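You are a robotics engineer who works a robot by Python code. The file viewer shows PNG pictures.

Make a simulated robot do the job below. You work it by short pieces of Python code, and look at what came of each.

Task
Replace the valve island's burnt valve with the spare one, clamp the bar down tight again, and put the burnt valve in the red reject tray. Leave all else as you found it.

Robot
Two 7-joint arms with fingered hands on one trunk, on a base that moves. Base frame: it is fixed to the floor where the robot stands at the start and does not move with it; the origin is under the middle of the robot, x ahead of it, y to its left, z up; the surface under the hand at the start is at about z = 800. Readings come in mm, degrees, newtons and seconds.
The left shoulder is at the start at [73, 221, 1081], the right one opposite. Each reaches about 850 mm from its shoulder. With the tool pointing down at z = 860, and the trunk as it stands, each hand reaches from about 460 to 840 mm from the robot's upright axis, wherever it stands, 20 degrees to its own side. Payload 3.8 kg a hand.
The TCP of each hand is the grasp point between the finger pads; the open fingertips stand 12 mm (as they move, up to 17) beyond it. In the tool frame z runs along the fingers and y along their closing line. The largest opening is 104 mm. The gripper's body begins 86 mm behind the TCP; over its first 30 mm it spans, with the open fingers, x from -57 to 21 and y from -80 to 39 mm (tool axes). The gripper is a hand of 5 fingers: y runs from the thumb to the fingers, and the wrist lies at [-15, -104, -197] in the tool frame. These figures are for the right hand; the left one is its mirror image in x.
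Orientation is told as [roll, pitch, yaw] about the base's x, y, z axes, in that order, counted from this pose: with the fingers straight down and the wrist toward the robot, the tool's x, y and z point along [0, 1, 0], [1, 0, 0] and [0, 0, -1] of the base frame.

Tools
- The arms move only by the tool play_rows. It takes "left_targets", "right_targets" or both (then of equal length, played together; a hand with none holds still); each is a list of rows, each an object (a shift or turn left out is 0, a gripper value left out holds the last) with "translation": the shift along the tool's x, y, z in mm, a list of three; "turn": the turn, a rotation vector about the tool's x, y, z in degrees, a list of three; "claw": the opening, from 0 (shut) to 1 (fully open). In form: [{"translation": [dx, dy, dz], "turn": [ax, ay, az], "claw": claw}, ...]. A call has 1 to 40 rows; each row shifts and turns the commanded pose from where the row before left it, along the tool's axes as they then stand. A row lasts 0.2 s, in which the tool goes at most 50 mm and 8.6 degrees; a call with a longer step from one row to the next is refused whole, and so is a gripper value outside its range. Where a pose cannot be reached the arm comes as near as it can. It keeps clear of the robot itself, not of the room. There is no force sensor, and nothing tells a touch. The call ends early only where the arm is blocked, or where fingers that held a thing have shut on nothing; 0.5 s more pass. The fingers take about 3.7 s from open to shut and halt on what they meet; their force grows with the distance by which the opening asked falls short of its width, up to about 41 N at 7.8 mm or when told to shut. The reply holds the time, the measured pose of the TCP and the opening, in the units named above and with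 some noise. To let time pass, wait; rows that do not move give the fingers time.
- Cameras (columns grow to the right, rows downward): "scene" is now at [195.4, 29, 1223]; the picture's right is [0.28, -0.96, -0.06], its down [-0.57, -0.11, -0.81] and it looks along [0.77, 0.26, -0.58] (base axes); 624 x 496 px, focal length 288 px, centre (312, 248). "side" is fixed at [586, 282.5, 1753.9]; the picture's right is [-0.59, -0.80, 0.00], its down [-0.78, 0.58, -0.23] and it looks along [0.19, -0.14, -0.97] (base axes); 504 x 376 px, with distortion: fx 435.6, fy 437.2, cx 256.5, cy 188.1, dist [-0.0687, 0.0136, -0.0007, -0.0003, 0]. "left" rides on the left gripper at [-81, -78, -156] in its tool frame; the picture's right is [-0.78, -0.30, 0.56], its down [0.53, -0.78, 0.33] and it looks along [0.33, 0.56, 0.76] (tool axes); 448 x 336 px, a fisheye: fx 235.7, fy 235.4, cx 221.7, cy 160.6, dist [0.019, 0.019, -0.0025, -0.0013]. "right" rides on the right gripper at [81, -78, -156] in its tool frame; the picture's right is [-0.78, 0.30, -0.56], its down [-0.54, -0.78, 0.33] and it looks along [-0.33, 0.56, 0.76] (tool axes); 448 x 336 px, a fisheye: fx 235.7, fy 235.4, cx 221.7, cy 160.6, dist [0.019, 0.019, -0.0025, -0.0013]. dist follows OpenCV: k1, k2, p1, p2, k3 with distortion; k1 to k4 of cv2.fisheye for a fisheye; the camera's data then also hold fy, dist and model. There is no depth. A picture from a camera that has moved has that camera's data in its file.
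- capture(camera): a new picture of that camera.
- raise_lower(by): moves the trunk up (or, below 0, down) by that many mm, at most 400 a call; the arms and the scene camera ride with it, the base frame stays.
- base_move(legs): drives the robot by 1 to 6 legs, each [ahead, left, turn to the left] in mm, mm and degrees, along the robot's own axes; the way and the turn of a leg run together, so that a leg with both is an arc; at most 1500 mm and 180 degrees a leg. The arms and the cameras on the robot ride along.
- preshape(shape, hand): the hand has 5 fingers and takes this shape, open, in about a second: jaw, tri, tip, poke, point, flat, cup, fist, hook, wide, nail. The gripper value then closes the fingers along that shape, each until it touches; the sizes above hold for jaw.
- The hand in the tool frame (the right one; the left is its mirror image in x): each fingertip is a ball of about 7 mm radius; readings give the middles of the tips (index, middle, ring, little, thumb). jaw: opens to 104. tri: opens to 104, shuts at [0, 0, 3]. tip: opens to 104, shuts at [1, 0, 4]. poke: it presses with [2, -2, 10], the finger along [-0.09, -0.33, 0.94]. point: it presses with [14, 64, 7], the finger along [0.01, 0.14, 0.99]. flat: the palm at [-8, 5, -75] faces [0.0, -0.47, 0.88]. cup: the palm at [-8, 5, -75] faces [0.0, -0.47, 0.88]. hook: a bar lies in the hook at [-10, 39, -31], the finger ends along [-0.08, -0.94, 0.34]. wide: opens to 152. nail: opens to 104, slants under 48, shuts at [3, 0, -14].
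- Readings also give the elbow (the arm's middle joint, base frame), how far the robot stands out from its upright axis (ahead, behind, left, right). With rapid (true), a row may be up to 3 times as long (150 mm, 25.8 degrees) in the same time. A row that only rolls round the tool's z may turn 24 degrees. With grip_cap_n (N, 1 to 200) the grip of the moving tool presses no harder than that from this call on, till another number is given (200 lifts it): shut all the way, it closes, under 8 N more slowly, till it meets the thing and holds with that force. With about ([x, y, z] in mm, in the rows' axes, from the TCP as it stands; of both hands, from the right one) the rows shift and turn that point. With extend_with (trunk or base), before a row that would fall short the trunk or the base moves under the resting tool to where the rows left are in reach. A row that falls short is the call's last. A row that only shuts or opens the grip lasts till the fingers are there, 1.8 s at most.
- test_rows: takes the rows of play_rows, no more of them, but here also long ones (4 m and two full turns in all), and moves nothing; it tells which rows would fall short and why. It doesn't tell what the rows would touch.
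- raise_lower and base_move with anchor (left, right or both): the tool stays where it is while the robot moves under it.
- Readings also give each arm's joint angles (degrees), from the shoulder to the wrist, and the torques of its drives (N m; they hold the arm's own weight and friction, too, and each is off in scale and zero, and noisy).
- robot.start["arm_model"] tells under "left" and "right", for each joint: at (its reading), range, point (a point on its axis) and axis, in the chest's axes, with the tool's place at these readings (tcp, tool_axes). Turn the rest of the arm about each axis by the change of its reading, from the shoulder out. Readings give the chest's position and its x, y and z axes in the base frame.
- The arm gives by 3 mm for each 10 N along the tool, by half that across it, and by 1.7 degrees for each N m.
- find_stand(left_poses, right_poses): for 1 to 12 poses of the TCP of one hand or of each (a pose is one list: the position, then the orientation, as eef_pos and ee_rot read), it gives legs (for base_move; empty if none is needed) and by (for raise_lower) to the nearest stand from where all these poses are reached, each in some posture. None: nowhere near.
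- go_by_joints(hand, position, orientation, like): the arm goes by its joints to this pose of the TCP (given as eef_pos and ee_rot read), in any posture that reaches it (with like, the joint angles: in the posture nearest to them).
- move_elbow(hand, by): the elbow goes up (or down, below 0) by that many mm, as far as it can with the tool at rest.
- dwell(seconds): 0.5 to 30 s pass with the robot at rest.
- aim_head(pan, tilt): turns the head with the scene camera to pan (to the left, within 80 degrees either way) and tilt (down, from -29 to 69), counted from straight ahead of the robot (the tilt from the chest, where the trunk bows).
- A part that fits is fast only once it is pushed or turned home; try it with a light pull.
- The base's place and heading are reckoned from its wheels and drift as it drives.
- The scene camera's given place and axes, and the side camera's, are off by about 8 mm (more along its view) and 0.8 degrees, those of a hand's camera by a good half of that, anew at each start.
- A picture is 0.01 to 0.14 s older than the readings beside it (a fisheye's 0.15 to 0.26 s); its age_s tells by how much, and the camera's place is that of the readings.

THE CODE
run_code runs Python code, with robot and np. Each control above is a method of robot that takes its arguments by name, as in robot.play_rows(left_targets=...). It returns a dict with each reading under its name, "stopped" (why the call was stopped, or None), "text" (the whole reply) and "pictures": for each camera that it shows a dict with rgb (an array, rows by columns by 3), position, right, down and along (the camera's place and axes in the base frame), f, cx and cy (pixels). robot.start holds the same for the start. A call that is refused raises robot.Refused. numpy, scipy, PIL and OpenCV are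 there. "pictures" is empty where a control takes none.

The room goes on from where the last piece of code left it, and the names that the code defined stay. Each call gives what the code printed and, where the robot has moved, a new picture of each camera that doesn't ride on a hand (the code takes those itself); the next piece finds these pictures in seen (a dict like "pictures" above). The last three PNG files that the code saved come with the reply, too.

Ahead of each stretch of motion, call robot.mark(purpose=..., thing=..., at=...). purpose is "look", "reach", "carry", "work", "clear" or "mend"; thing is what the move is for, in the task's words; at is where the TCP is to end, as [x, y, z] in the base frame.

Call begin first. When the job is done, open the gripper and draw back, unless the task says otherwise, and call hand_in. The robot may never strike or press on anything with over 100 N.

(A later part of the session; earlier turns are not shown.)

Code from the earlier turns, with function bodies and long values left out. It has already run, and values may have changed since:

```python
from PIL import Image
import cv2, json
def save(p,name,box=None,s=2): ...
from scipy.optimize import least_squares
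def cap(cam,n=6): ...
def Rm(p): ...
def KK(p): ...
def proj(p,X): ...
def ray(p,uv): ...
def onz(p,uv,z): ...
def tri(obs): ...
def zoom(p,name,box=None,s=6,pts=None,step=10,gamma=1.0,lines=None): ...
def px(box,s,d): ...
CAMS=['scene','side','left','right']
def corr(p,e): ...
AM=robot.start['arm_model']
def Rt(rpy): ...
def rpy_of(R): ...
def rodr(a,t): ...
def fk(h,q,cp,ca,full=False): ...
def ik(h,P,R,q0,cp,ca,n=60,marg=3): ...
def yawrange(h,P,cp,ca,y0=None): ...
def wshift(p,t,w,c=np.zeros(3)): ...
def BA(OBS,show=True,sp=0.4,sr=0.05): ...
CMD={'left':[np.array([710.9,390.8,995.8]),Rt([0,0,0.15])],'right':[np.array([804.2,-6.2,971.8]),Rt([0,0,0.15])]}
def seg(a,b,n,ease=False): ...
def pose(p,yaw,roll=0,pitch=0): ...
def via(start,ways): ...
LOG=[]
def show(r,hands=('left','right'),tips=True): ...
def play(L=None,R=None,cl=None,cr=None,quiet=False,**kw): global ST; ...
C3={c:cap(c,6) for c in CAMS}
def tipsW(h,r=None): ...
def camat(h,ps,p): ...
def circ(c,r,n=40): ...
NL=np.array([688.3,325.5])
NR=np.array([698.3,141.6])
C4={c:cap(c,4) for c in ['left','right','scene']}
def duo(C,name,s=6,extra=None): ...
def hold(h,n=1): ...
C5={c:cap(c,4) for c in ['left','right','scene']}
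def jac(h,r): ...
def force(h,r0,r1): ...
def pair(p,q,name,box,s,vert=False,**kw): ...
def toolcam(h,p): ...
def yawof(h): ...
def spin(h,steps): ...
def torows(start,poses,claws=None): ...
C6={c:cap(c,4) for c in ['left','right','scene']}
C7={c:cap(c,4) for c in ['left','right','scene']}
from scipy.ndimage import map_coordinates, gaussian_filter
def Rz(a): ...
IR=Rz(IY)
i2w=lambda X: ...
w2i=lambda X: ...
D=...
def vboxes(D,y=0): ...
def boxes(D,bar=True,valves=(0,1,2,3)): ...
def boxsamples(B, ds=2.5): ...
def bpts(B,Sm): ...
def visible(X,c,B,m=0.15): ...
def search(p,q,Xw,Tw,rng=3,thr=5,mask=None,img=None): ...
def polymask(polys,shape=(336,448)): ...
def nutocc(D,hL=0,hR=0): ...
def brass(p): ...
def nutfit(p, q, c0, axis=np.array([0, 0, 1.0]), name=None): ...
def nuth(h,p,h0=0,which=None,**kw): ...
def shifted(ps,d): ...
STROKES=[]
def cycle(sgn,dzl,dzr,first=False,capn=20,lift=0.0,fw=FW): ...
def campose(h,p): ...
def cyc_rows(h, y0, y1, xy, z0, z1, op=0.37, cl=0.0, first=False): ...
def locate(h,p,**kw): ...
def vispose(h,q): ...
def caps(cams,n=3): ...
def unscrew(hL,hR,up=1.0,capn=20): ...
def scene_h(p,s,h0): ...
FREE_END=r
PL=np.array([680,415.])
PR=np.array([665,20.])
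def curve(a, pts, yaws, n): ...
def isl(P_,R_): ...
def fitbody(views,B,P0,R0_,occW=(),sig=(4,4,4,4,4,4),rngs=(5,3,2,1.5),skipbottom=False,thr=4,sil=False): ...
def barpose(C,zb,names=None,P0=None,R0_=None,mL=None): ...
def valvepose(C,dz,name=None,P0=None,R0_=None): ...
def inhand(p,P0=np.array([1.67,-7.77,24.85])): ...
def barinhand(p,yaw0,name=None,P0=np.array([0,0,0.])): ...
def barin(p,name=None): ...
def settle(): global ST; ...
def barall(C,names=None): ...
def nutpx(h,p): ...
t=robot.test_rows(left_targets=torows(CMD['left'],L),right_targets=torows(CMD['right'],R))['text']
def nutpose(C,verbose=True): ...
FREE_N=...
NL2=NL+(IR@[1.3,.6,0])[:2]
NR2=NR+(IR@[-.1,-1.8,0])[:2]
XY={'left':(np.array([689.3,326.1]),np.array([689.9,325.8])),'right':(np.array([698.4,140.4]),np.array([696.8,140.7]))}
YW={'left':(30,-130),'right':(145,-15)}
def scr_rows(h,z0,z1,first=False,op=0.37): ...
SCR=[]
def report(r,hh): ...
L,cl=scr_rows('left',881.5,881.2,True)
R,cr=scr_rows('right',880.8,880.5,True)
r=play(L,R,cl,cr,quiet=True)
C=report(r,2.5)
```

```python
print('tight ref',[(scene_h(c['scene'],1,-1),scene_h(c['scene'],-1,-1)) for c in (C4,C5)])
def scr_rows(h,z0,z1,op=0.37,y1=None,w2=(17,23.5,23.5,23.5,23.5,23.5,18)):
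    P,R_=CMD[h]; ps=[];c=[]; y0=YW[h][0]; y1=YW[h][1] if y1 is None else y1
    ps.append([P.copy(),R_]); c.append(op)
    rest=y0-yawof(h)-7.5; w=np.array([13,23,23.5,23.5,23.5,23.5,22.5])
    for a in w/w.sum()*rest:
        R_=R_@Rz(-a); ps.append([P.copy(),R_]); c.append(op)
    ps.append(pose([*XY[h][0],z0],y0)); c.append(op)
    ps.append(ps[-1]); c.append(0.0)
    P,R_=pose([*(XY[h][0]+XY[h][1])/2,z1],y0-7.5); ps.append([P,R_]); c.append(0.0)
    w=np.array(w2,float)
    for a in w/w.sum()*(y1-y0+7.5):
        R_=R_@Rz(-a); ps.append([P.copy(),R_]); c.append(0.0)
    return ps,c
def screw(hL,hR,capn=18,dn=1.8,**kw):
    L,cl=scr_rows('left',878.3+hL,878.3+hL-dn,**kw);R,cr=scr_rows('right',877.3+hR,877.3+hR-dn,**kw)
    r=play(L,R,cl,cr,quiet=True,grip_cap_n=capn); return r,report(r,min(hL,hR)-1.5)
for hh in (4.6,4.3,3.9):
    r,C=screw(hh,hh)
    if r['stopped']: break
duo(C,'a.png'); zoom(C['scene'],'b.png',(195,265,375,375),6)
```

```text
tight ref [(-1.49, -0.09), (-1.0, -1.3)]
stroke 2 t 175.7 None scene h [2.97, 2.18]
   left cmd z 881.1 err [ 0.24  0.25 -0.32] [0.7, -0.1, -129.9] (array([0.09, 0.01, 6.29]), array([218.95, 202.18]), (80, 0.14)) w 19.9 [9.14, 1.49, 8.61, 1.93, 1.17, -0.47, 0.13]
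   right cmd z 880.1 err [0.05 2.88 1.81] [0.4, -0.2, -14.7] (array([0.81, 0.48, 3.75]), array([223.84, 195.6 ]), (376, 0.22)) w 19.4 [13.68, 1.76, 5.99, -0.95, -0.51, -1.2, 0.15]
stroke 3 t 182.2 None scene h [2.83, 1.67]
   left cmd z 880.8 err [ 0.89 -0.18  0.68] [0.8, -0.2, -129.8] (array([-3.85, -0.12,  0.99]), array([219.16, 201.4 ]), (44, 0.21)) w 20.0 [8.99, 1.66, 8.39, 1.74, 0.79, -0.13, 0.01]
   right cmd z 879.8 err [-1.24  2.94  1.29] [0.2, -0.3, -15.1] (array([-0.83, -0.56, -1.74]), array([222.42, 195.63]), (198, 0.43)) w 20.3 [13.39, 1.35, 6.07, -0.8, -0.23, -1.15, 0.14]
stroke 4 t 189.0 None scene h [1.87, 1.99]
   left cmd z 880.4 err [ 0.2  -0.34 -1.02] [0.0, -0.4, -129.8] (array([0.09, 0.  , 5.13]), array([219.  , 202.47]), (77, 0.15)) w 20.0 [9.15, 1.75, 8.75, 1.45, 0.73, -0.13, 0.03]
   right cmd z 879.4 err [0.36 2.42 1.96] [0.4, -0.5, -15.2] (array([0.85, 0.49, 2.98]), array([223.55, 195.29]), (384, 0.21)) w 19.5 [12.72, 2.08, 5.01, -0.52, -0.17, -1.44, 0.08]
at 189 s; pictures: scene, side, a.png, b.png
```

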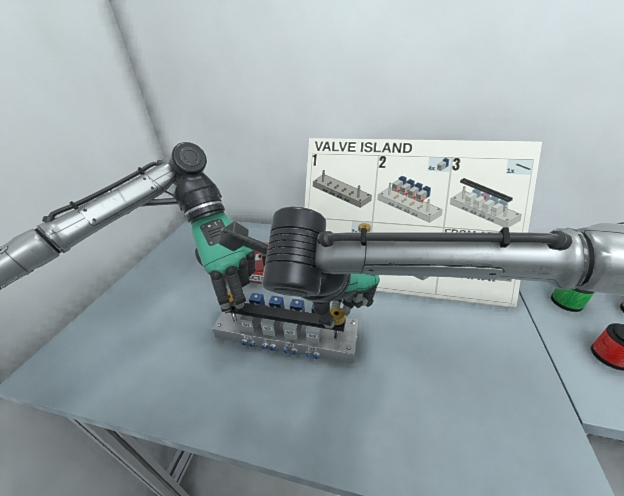

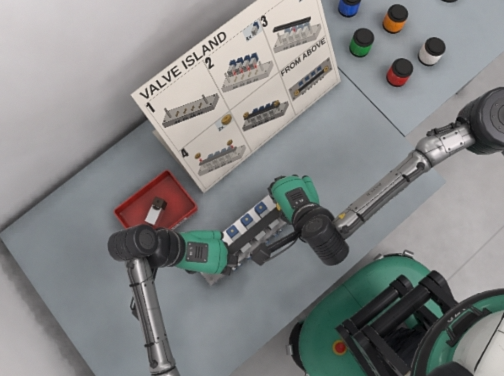

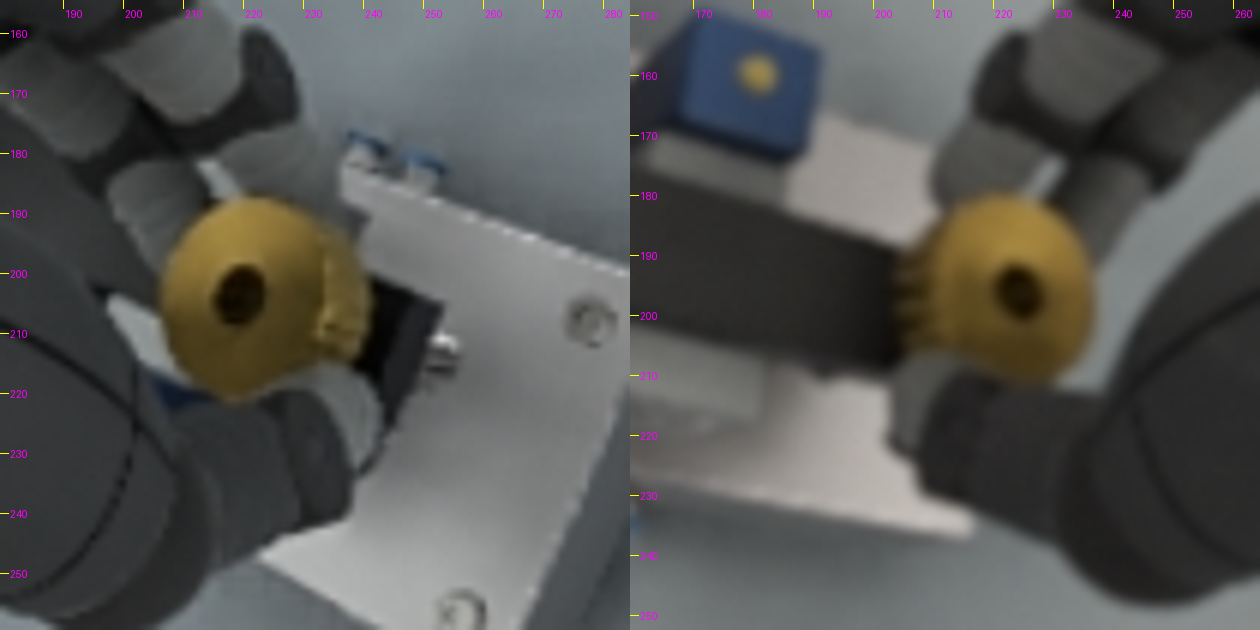

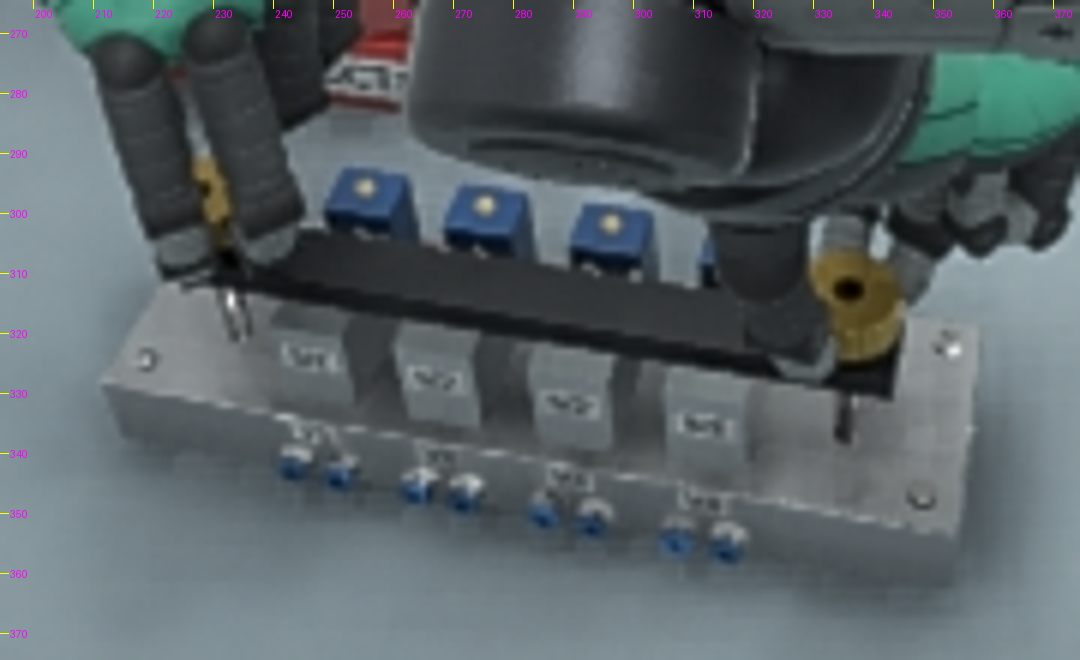

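```python
FREE_S={'left_joint torques':[8.97,2.7,9.7,1.7,0.72,-0.17,0.03],'right_joint torques':[13.9,-0.5,7.37,0.65,-0.79,-0.2,0.25]}
for h in ['left','right']: print(h,[force(h,FREE_S,s[1])[0] for s in SCR])
XY['right']=(XY['right'][0]+[.4,1.0],XY['right'][1]+[.4,1.4])
for hh in (3.2,2.65,2.1):
    r,C=screw(hh,hh-.3,dn=0.8)
    print([force(h,FREE_S,r)[0] for h in ['left','right']])
    if r['stopped']: break
duo(C,'a.png'); zoom(C['scene'],'b.png',(195,265,375,375),6)
```

```text
left [array([0.89, 1.04, 2.95]), array([2.77, 1.58, 0.65]), array([0.83, 1.22, 2.2 ]), array([0.39, 0.69, 1.53])]
right [array([2.47, 4.  , 2.66]), array([-0.49,  4.73,  1.64]), array([0.67, 4.61, 1.76]), array([0.19, 6.03, 3.34])]
stroke 5 t 195.5 None scene h [1.75, 0.85]
   left cmd z 880.7 err [-0.14 -0.39 -0.43] [0.4, -0.6, -130.1] (array([0.42, 0.03, 4.89]), array([219.29, 202.43]), (76, 0.12)) w 20.4 [9.1, 0.9, 8.9, 2.63, 1.48, 0.04, 0.03]
   right cmd z 879.4 err [-0.46  1.99  0.23] [0.5, -0.4, -15.2] (array([0.77, 0.44, 2.63]), array([223.92, 196.37]), (379, 0.23)) w 17.4 [12.49, -0.55, 6.77, 0.19, 0.02, -0.44, 0.15]
[array([1.73, 4.04, 0.69]), array([2.21, 1.48, 2.19])]
stroke 6 t 202.2 None scene h [0.91, 0.23]
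   left cmd z 880.2 err [ 0.41 -1.17 -0.69] [0.0, -0.2, -130.3] (array([-0.4 , -0.02,  3.68]), array([220.11, 202.41]), (77, 0.12)) w 20.0 [8.96, 2.27, 8.7, 1.63, 0.78, -0.4, 0.1]
   right cmd z 878.8 err [1.54 0.63 0.83] [0.4, -0.2, -15.1] (array([1.09, 0.58, 2.18]), array([222.74, 195.71]), (378, 0.22)) w 18.9 [13.08, -0.89, 7.01, 0.19, 0.15, -0.24, 0.15]
[array([1.57, 0.21, 1.18]), array([2.87, 0.7 , 1.9 ])]
stroke 7 t 208.9 None scene h [-0.18, -0.21]
   left cmd z 879.6 err [-0.21 -0.78 -1.18] [0.3, -0.1, -130.0] (array([-0.42, -0.01,  2.79]), array([219.8 , 202.78]), (76, 0.13)) w 20.4 [9.69, 1.21, 9.52, 2.5, 1.25, -0.28, 0.09]
   right cmd z 878.3 err [0.17 2.4  0.21] [0.1, -0.1, -15.2] (array([1.11, 0.58, 2.29]), array([223.97, 195.61]), (356, 0.21)) w 18.7 [13.08, -0.1, 7.11, -0.29, -0.21, -0.04, 0.25]
[array([ 1.73,  2.  , -0.87]), array([ 0.81, -0.26,  2.46])]
at 209 s; pictures: scene, side, a.png, b.png
```

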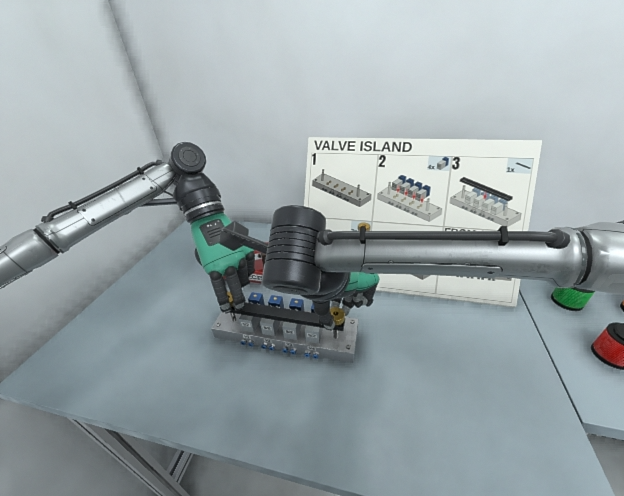

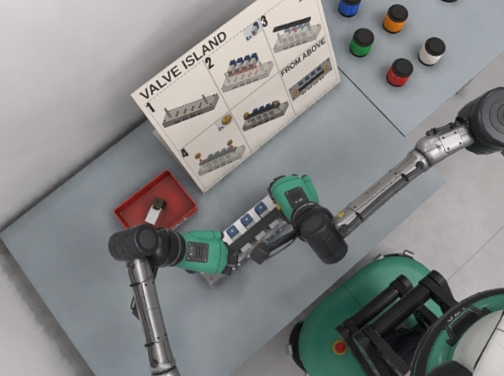

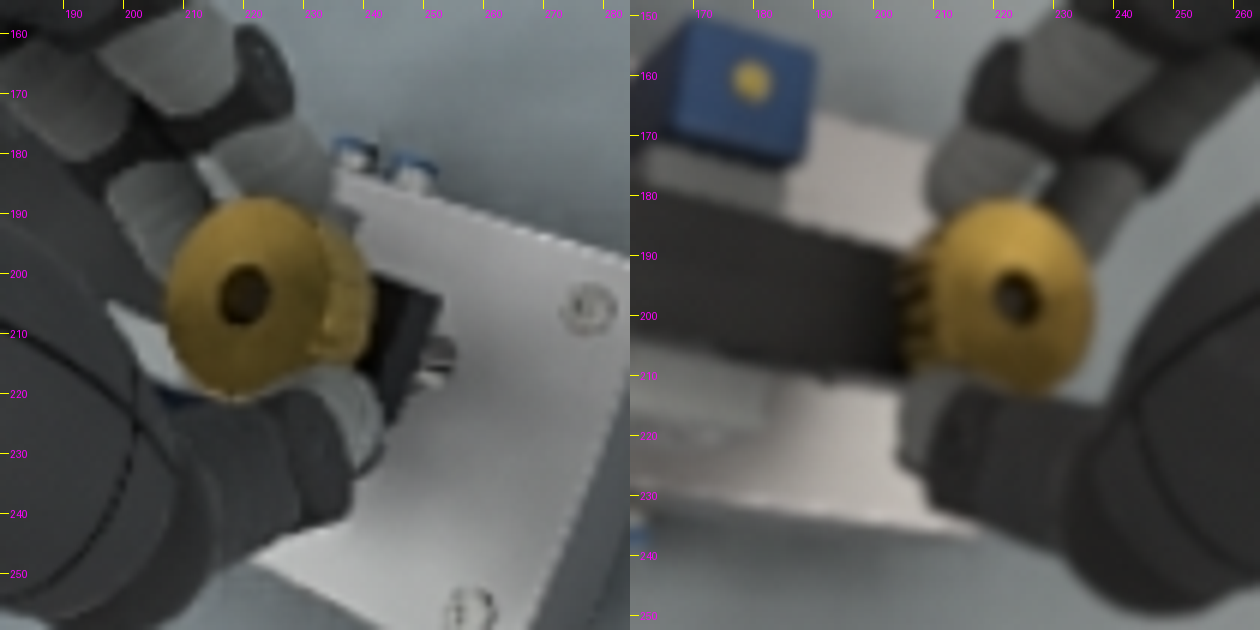

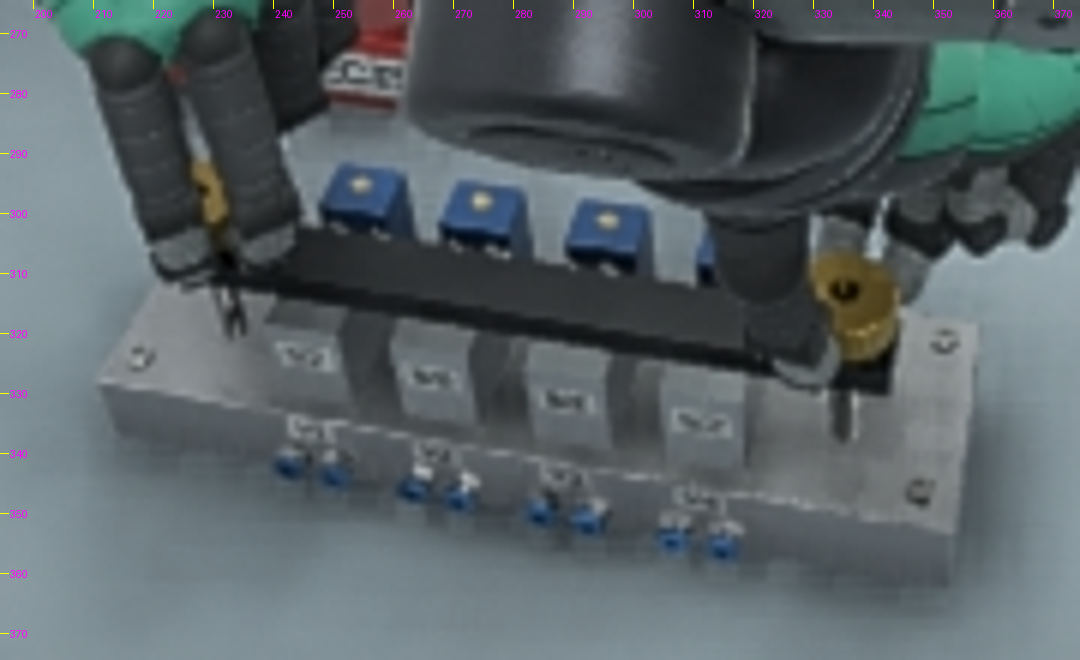

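```python
def wrench(h,r0,r1):
    J=jac(h,r1); d=np.array(r1[h+'_joint torques'])-np.array(r0[h+'_joint torques']); w=1/np.array([.45,.45,.3,.3,.08,.08,.03])
    A=(J[[0,1,2,5]].T*w[:,None]); return -np.linalg.lstsq(A,d*w,rcond=None)[0]
for h in ['left','right']: print(h,[round(wrench(h,FREE_S,s[1])[3],2) for s in SCR])
def tq(r):
    out=[]
    for h in ['left','right']:
        w=wrench(h,FREE_S,r); T=np.array(r[h+'_fingertips']); print('   ',h,'wrench',w,'tips',T[[0,1,4]].tolist()); out.append(w[3])
    return out
for hh in (1.5,1.0):
    r,C=screw(hh,hh-.2,capn=30,dn=0.4,w2=(16,20,20,20,20,20,20,16.5))
    m=tq(r)
    if r['stopped'] or max(np.abs(m))>0.2: break
duo(C,'a.png'); zoom(C['scene'],'b.png',(195,265,375,375),6)
```

```text
left [np.float64(-0.07), np.float64(-0.03), np.float64(0.02), np.float64(-0.01), np.float64(-0.0), np.float64(-0.03), np.float64(-0.01)]
right [np.float64(-0.02), np.float64(0.07), np.float64(0.09), np.float64(0.07), np.float64(0.03), np.float64(0.02), np.float64(0.06)]
stroke 8 t 215.6 None scene h [-0.41, -0.32]
   left cmd z 879.4 err [ 0.34  0.3  -1.1 ] [-0.3, -0.1, -130.0] (array([0.86, 0.05, 3.5 ]), array([218.44, 202.15]), (76, 0.14)) w 16.9 [10.35, 1.28, 10.51, 2.08, 1.27, 0.3, -0.02]
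   right cmd z 878.2 err [-0.23  0.58  0.28] [0.2, -0.4, -15.2] (array([0.8 , 0.45, 0.58]), array([221.79, 195.99]), (383, 0.2)) w 16.4 [13.3, -1.29, 8.41, -0.95, -0.81, 0.56, 0.44]
    left wrench [-1.19  2.62 -2.25 -0.01] tips [[-11.7, 14.4, 4.0], [10.0, 16.3, 2.7], [-0.7, -16.9, 1.9]]
    right wrench [-1.2  -3.57  1.26  0.11] tips [[8.4, 15.9, 4.1], [-7.5, 15.9, 3.8], [3.0, -17.8, 2.5]]
stroke 9 t 222.4 None scene h [-1.27, -1.17]
   left cmd z 878.9 err [-1.29  0.43 -0.75] [0.4, -0.2, -129.9] (array([-0.97, -0.05,  2.03]), array([219.29, 202.07]), (71, 0.14)) w 16.0 [9.79, 1.08, 10.16, 2.39, 1.14, 0.26, -0.04]
   right cmd z 877.7 err [0.27 1.46 0.25] [0.0, -0.1, -15.0] (array([1.1 , 0.57, 0.97]), array([224.29, 195.52]), (356, 0.21)) w 16.4 [13.12, 0.29, 8.0, 0.6, -0.3, -0.09, 0.3]
    left wrench [-0.89  2.6  -0.96  0.02] tips [[-12.1, 13.6, 4.0], [10.6, 15.6, 3.0], [-1.6, -17.2, 1.8]]
    right wrench [ 1.75 -0.36  0.25  0.11] tips [[6.8, 16.3, 4.5], [-9.4, 15.8, 3.6], [2.0, -18.0, 2.7]]
at 222 s; pictures: scene, side, a.png, b.png
```

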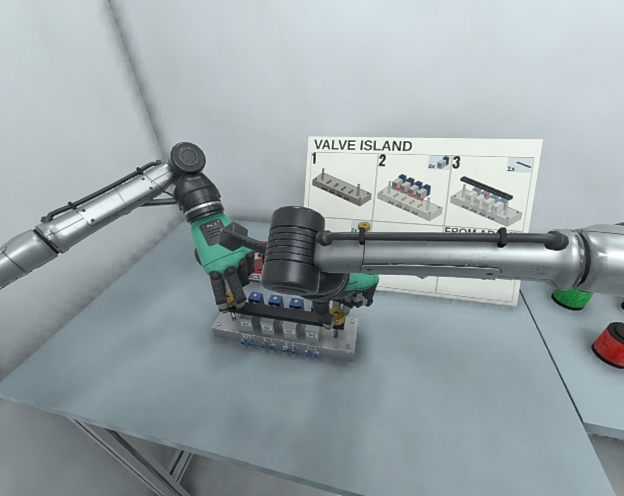

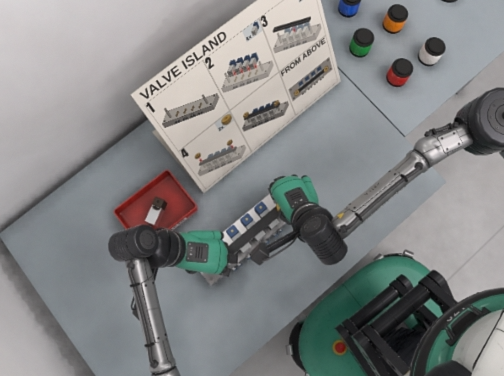

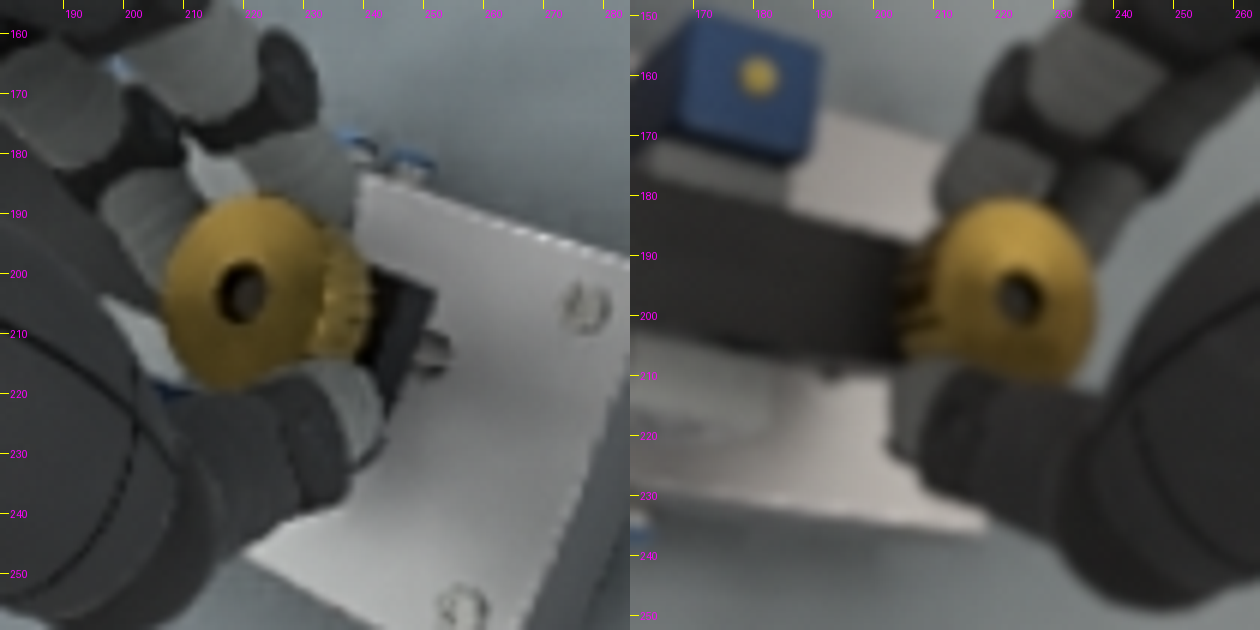

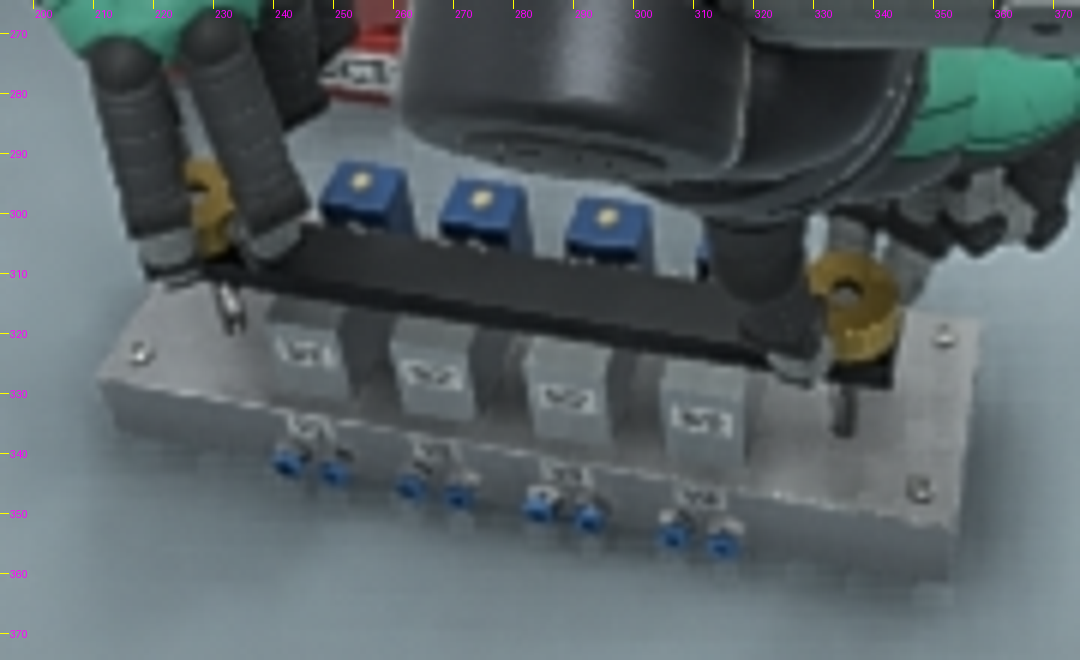

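```python
def greg(h,r):
    m=AM[h]; q=r[h+'_joint angles']; R=np.array(r['chest axes'],float).T; t=np.zeros(3); pts=[];axs=[];Rs=[]
    for i in range(7):
        a=np.array(m['axis'][i]);a=a/np.linalg.norm(a); p=np.array(m['point'][i])
        pts.append((R@p+t)/1000); axs.append(R@a)
        Ri=rodr(a,np.radians(q[i]-m['at'][i])); t=t+R@(p-Ri@p); R=R@Ri; Rs.append(R)
    Y=np.zeros((7,35)); g=np.array([0,0,9.81])
    for l in range(7):
        for j in range(l+1):
            Y[j,4*l]=axs[j]@np.cross(pts[l]-pts[j],g)*5
            for k in range(3): Y[j,4*l+1+k]=axs[j]@np.cross(Rs[l][:,k],g)
    Y[:,28:]=np.eye(7); return Y
GM={}; sw=np.array([.45,.45,.3,.3,.08,.08,.03])
for h in ['left','right']:
    rs=[robot.start,FREE_END,FREE_N]+[r_ for c_,r_ in LOG if (np.linalg.norm(c_[h][0][:2]-(NL if h=='left' else NR))>10 and c_[h][0][2]>815 and not (h=='left' and abs(r_['t']-133.7)<.1))]
    U=[];[U.append(r_) for r_ in rs if sum(np.abs(np.array(r_[h+'_joint angles'])-u[h+'_joint angles']).max()<1 for u in U)<2]
    f=dict(SCR[-1][1]); f[h+'_joint torques']=FREE_S[h+'_joint torques']; U+=[f,f]
    Y=np.vstack([greg(h,u)/sw[:,None] for u in U]); b=np.concatenate([np.array(u[h+'_joint torques'])/sw for u in U])
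    fn=lambda x:np.r_[(Y@x[:35])*np.tile(1+x[35:],len(U))-b,x[:35]*.3,x[35:]/.07]
    x=least_squares(fn,np.zeros(42),loss='soft_l1').x; GM[h]=x
    print(h,len(U),(fn(x)[:len(b)].reshape(-1,7)*sw).std(0),x[35:])
def wr(h,r): return wrench(h,{h+'_joint torques':greg(h,r)@GM[h][:35]*(1+GM[h][35:])},r)
def twist(h,r):
    T=np.array(r[h+'_fingertips']); d=(T[0]+T[1])/2-T[4]; return round(float(np.degrees(np.arctan2(d[0],d[1]))),1)
for h in ['left','right']: print(h,[float(round(wr(h,s[1])[3],2)) for s in STROKES+SCR],[twist(h,s[1]) for s in SCR])
```

```text
left 24 [0.38 0.39 0.28 0.19 0.09 0.07 0.02] [-0.17 -0.    0.02  0.07 -0.   -0.01  0.  ]
right 22 [0.25 0.44 0.21 0.36 0.05 0.05 0.03] [ 0.01 -0.01  0.01 -0.02  0.02 -0.02  0.  ]
left [-0.0, -0.02, 0.04, -0.04, -0.1, -0.11, 0.02, -0.03, 0.01, -0.03, 0.0, 0.05, 0.02, 0.03, -0.0, 0.02, 0.02, 0.05] [2.8, 5.2, 2.5, 3.0, 4.0, 0.9, 0.7, -0.3, 1.5]
right [0.04, -0.05, 0.03, -0.05, -0.03, 0.01, 0.05, -0.01, 0.01, -0.02, 0.06, 0.08, 0.06, 0.01, 0.0, 0.04, 0.09, 0.09] [-2.1, 0.1, -2.1, -3.2, -1.0, -4.9, 0.4, -4.3, -5.5]
at 222 s; pictures: none, as the robot has not moved
```

```python
def tq(r,hands=('left','right')):
    out=[]
    for h in hands:
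        w=wr(h,r); T=np.array(r[h+'_fingertips']); print('  ',h,'yaw',round(yawof(h)),r[h+'_ee_rot'],'wrench',w,'twist',twist(h,r),'w',r[h+'_grip_width'],T[[0,1,4]].tolist()); out.append(w[3])
    return out
L,cl=scr_rows('left',878.5,878.3,y1=-20,w2=(16,16,10.5));R,cr=scr_rows('right',877.2,877.0,y1=95,w2=(16,16,10.5))
r=play(L,R,cl,cr,quiet=True,grip_cap_n=32); m=tq(r)
while max(m)<0.2 and yawof('left')>-125 and not r['stopped']:
    st=[12,16,16,11]
    r=play(spin('left',[-a for a in st]),spin('right',[-a for a in st]),quiet=True); m=tq(r)
C=caps(['scene','left','right']); duo(C,'a.png'); zoom(C['scene'],'b.png',(195,265,375,375),6)
```

```text
left yaw -20 [0.2, -0.1, -19.9] wrench [ 0.86  4.93 -0.3   0.16] twist 4.5 w 15.8 [[-11.2, 14.4, 4.1], [8.2, 15.2, 2.2], [-4.1, -18.1, 3.2]]
   right yaw 95 [0.0, 0.2, 95.3] wrench [-5.13 -4.03  1.05  0.19] twist 8.6 w 15.9 [[7.5, 12.3, 4.3], [-11.5, 15.6, 3.0], [-6.8, -17.7, 2.6]]
   left yaw -75 [0.1, -0.1, -74.6] wrench [1.47 5.45 0.42 0.28] twist 11.8 w 14.5 [[-11.5, 14.9, 4.5], [9.7, 12.7, 3.3], [-7.7, -18.7, 3.7]]
   right yaw 40 [-0.5, -0.5, 39.3] wrench [ 12.92 -10.39  -1.86  -0.04] twist 20.4 w 11.7 [[9.1, 15.5, 4.3], [-9.0, -0.3, -3.3], [-6.5, -10.0, 0.4]]
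at 229 s; pictures: scene, side, a.png, b.png
```

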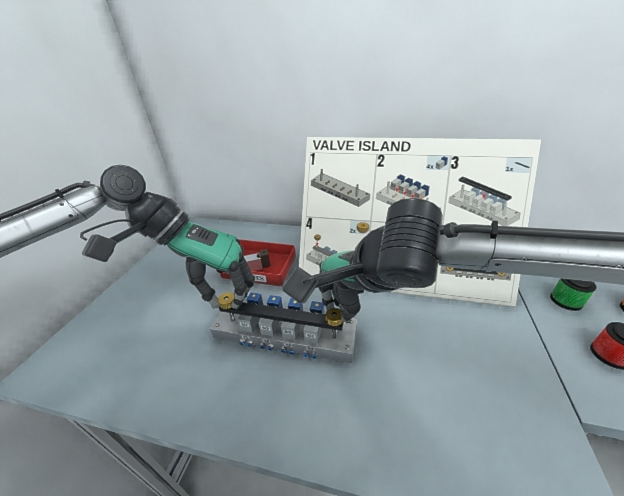

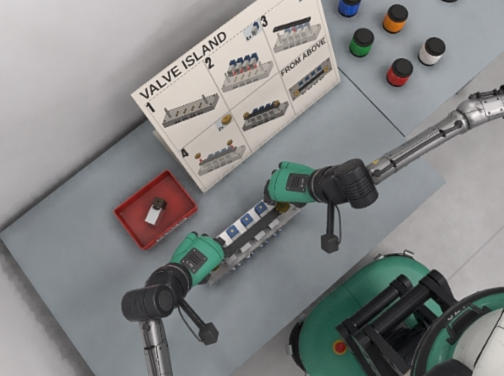

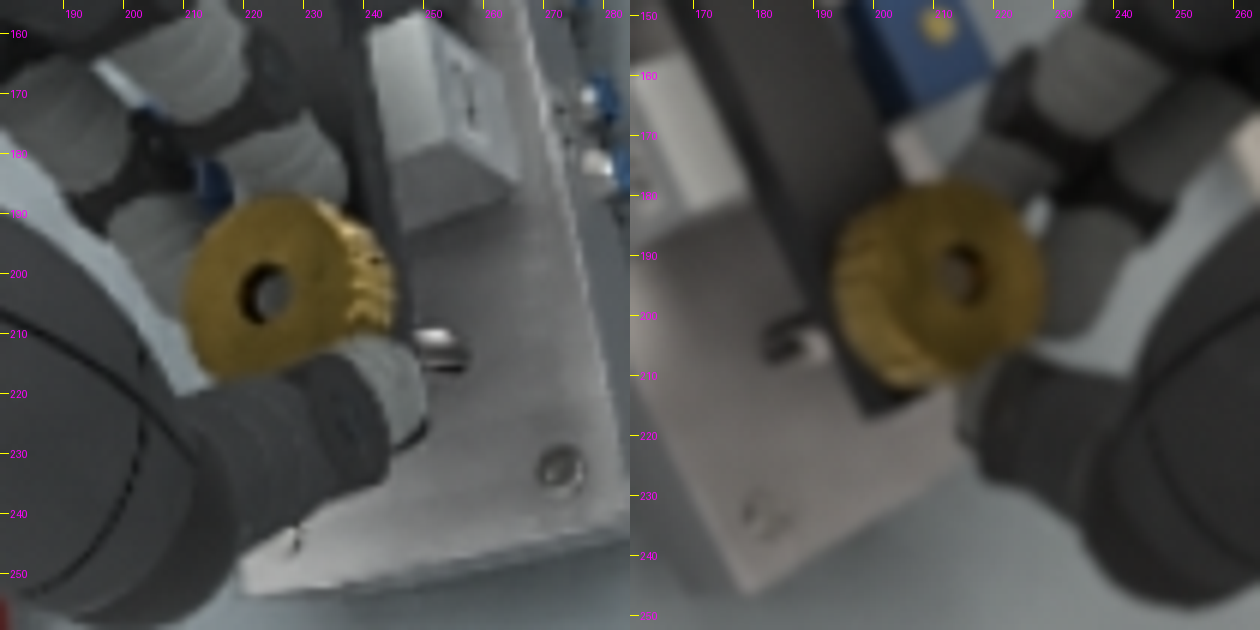

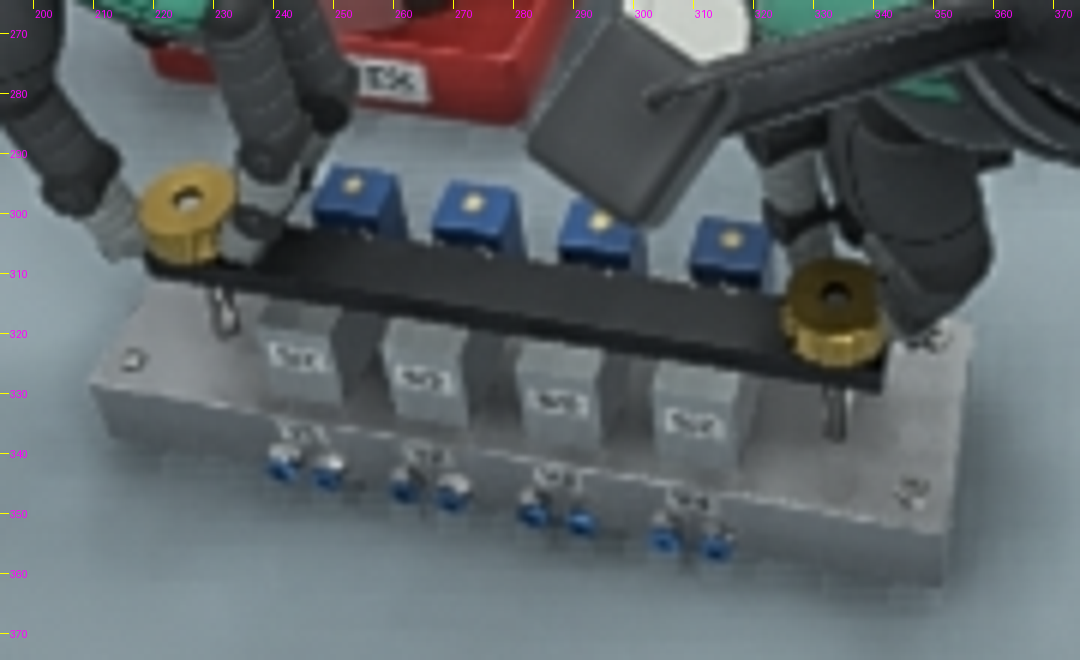

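```python
CT=[C]
r=play(None,hold('right',2),None,[0.36,0.0],quiet=True,grip_cap_n=40); tq(r)
CT.append(caps(['scene','left','right']))
for k in range(2):
    r=play(spin('left',[-5,-5,0]),spin('right',[-6,-6,0]),quiet=True); m=tq(r)
    CT.append(caps(['scene','left','right']))
    if max(twist('left',r),twist('right',r))>17: break
def strip(CT,name):
    rows=[]
    for h,box in (('left',(200,178,256,234)),('right',(188,168,244,224))):
        rows.append(np.hstack([cv2.resize(np.clip(c[h]['rgb'][box[1]:box[3],box[0]:box[2]]*1.3,0,255).astype('uint8'),None,fx=6,fy=6,interpolation=cv2.INTER_CUBIC) for c in CT]))
    Image.fromarray(np.vstack(rows)).save(name)
strip(CT,'a.png')
```

```text
left yaw -75 [-0.1, -0.3, -74.9] wrench [-6.54 -0.6   0.44  0.12] twist -7.3 w 16.2 [[-8.2, 13.4, 3.8], [7.7, 16.3, 4.4], [4.0, -18.1, 2.2]]
   right yaw 40 [-0.1, -0.2, 40.0] wrench [-1.46  1.85 -0.35 -0.02] twist 0.9 w 16.7 [[10.5, 14.0, 4.0], [-9.7, 17.8, 3.2], [-0.1, -16.8, 3.1]]
   left yaw -85 [-0.1, -0.1, -84.7] wrench [-1.41 -2.37  0.29  0.17] twist -0.4 w 16.4 [[-8.9, 14.3, 3.4], [7.7, 16.3, 4.4], [-0.4, -17.2, 1.6]]
   right yaw 28 [0.2, -0.2, 28.4] wrench [-6.15  5.3   0.07  0.08] twist 9.0 w 14.4 [[9.4, 11.9, 3.0], [-8.5, 18.7, 4.5], [-4.6, -16.5, 1.8]]
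   left yaw -95 [0.1, 0.0, -94.5] wrench [-2.88 -2.78 -0.53  0.21] twist 4.2 w 16.5 [[-8.1, 16.1, 4.5], [8.6, 16.3, 4.0], [-2.3, -18.3, 2.3]]
   right yaw 16 [0.1, -0.4, 16.8] wrench [-3.25  6.14 -1.15  0.26] twist 10.9 w 13.5 [[11.1, 12.0, 3.3], [-8.2, 19.9, 4.1], [-4.5, -15.0, 2.2]]
at 234 s; pictures: scene, side, a.png
```

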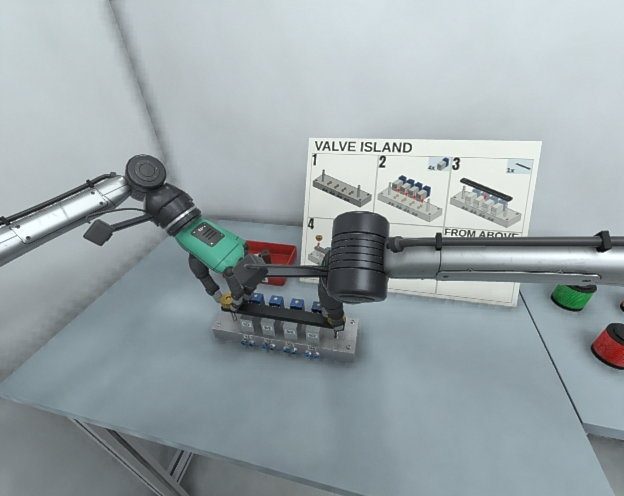

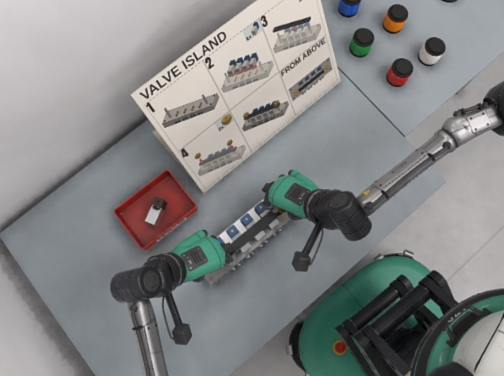

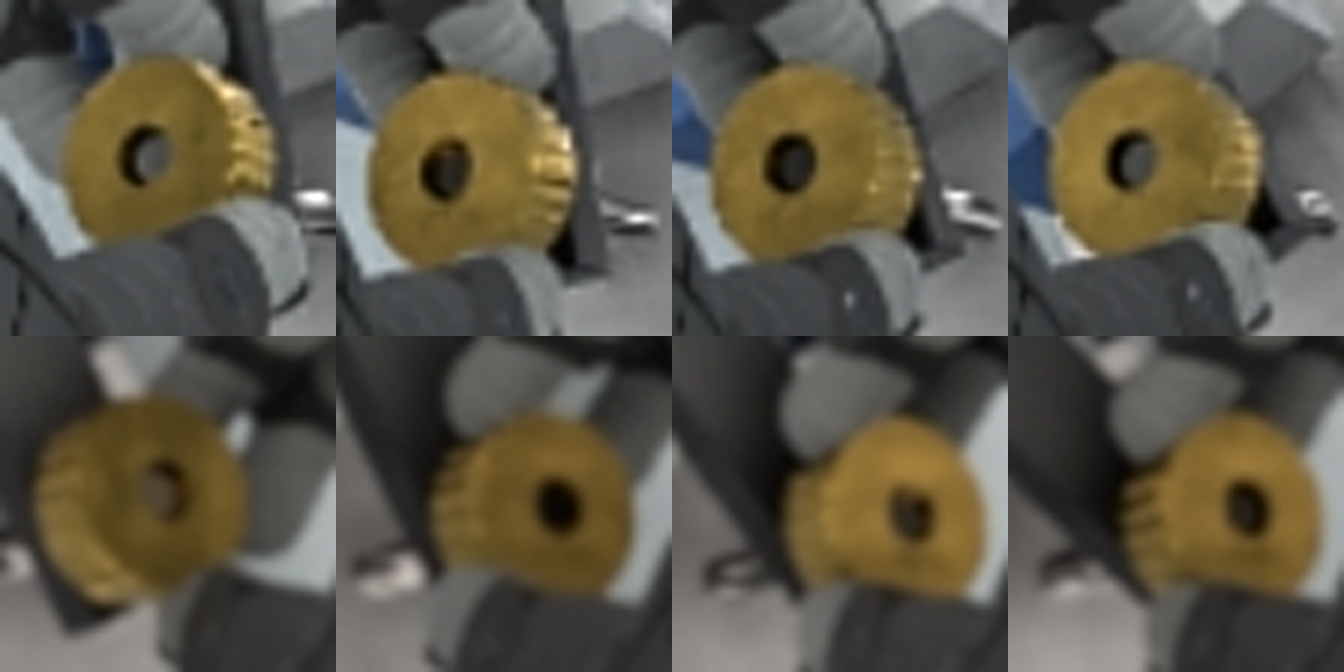

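```python
def nuttop(h,p,z=0,gain=12,res=8):
    q=locate(h,p); c=i2w([0,(1 if h=='left' else -1)*D['sy'],D['nz']+z]); u=nutfit(p,q,c); c=onz(q,u,c[2])
    g=np.arange(-16*res,16*res)/res; A,B=np.meshgrid(g,g); X=c+np.stack([-B,-A,0*A],-1).reshape(-1,3)@IR.T
    uv=proj(q,X); im=map_coordinates(p['rgb'][...,:2].mean(2),[uv[:,1],uv[:,0]],order=3).reshape(A.shape)
    rr=np.hypot(A,B); m=((rr>5.6)&(rr<12.3)).astype(float)
    lo=gaussian_filter(im*m,2.2*res)/np.maximum(gaussian_filter(m,2.2*res),1e-3)
    return np.where(m>0,np.clip(128+gain*128*(im/np.maximum(lo,1)-1),0,255),np.clip(im,0,255)).astype('uint8')
Cn={h:cap(h,25) for h in ['left','right']}
rows=[np.hstack([nuttop(h,c[h]) for c in cs]) for h in ['left','right'] for cs in ([C3,C4,C5,C6,C7],CT+[Cn])]
Image.fromarray(np.vstack(rows)).save('a.png')
```

```text
at 234 s; pictures: a.png
```

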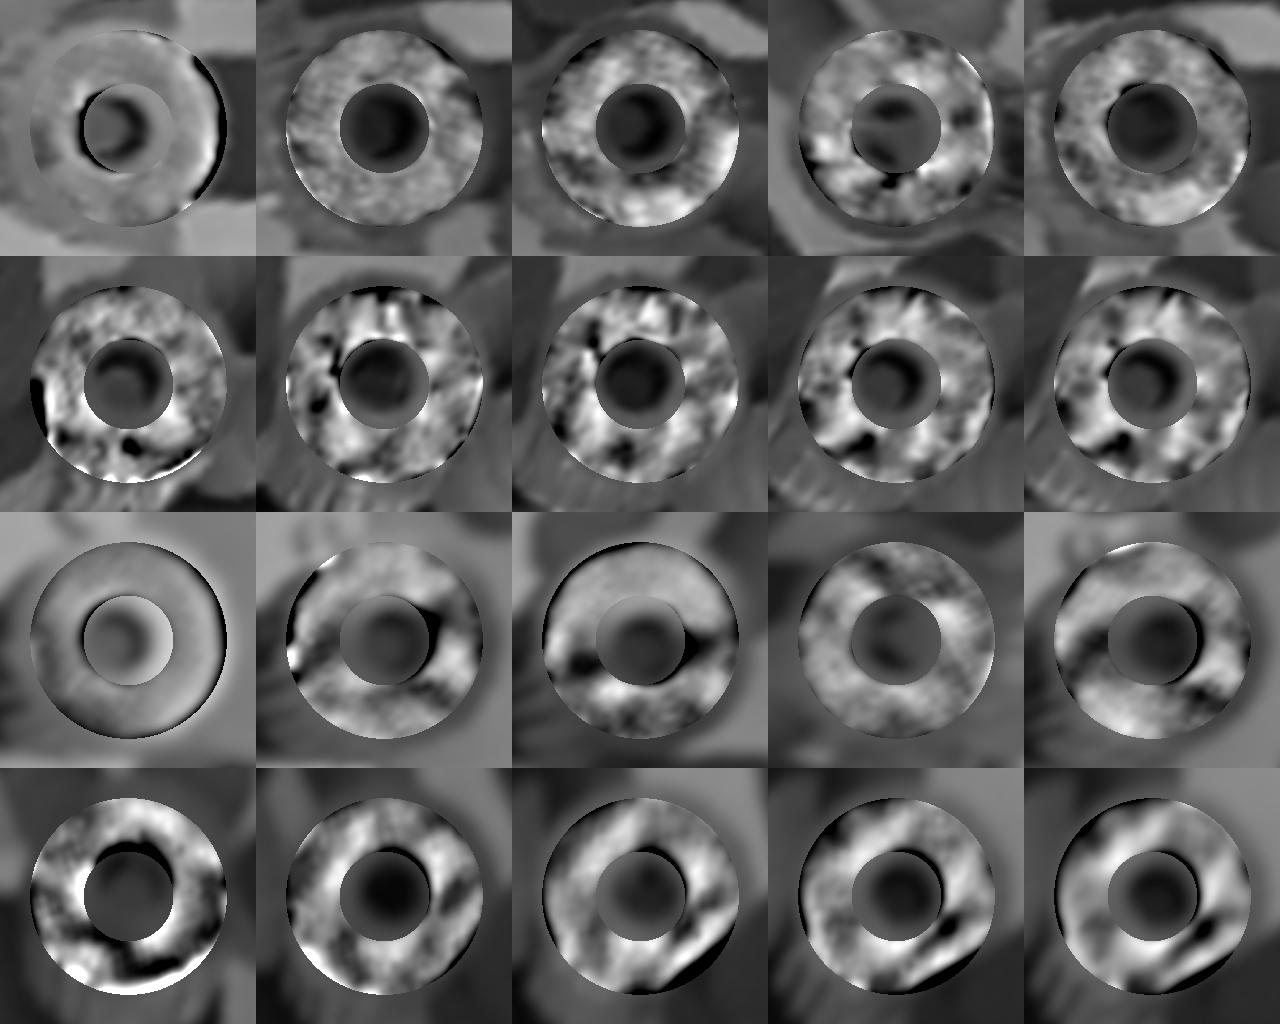

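```python
def knurl(h,p,cam=None,z=0):
    cam=cam or h
    q=locate(cam,p); s=1 if h=='left' else -1; c=i2w([0,s*D['sy'],D['nz']+z]); u=nutfit(p,q,c); c=onz(q,u,c[2])
    ang=np.arange(0,360,.25); zz=np.arange(0,11.1,.25); A,Z=np.meshgrid(np.radians(ang),zz)
    X=c+np.stack([13.8*np.cos(A),13.8*np.sin(A),-Z],-1).reshape(-1,3)
    uv=proj(q,X); im=map_coordinates(p['rgb'][...,:2].mean(2),[uv[:,1],uv[:,0]],order=3).reshape(A.shape)
    d=q['position']-c; a0=np.degrees(np.arctan2(d[1],d[0])); vis=np.abs((ang-a0+180)%360-180)<60
    hp=np.log(np.maximum(im,3)); hp=hp-gaussian_filter(hp,(0,24)); return np.clip(128+500*hp*vis,0,255).astype('uint8'),a0
def kn(h,cs,name,lo,hi):
    ims=[np.vstack([np.tile(knurl(h,c[h])[0],2)[:,lo*4:hi*4],np.zeros((4,(hi-lo)*4),'uint8')]) for c in cs]
    im=Image.fromarray(np.vstack(ims)); im=im.resize((int(im.width*1.5),int(im.height*1.5))); im.save(name)
kn('left',[C3,C4,C5]+CT,'a.png',40,220); kn('right',[C3,C4,C5]+CT,'b.png',60,240)
```

```text
at 234 s; pictures: a.png, b.png
```

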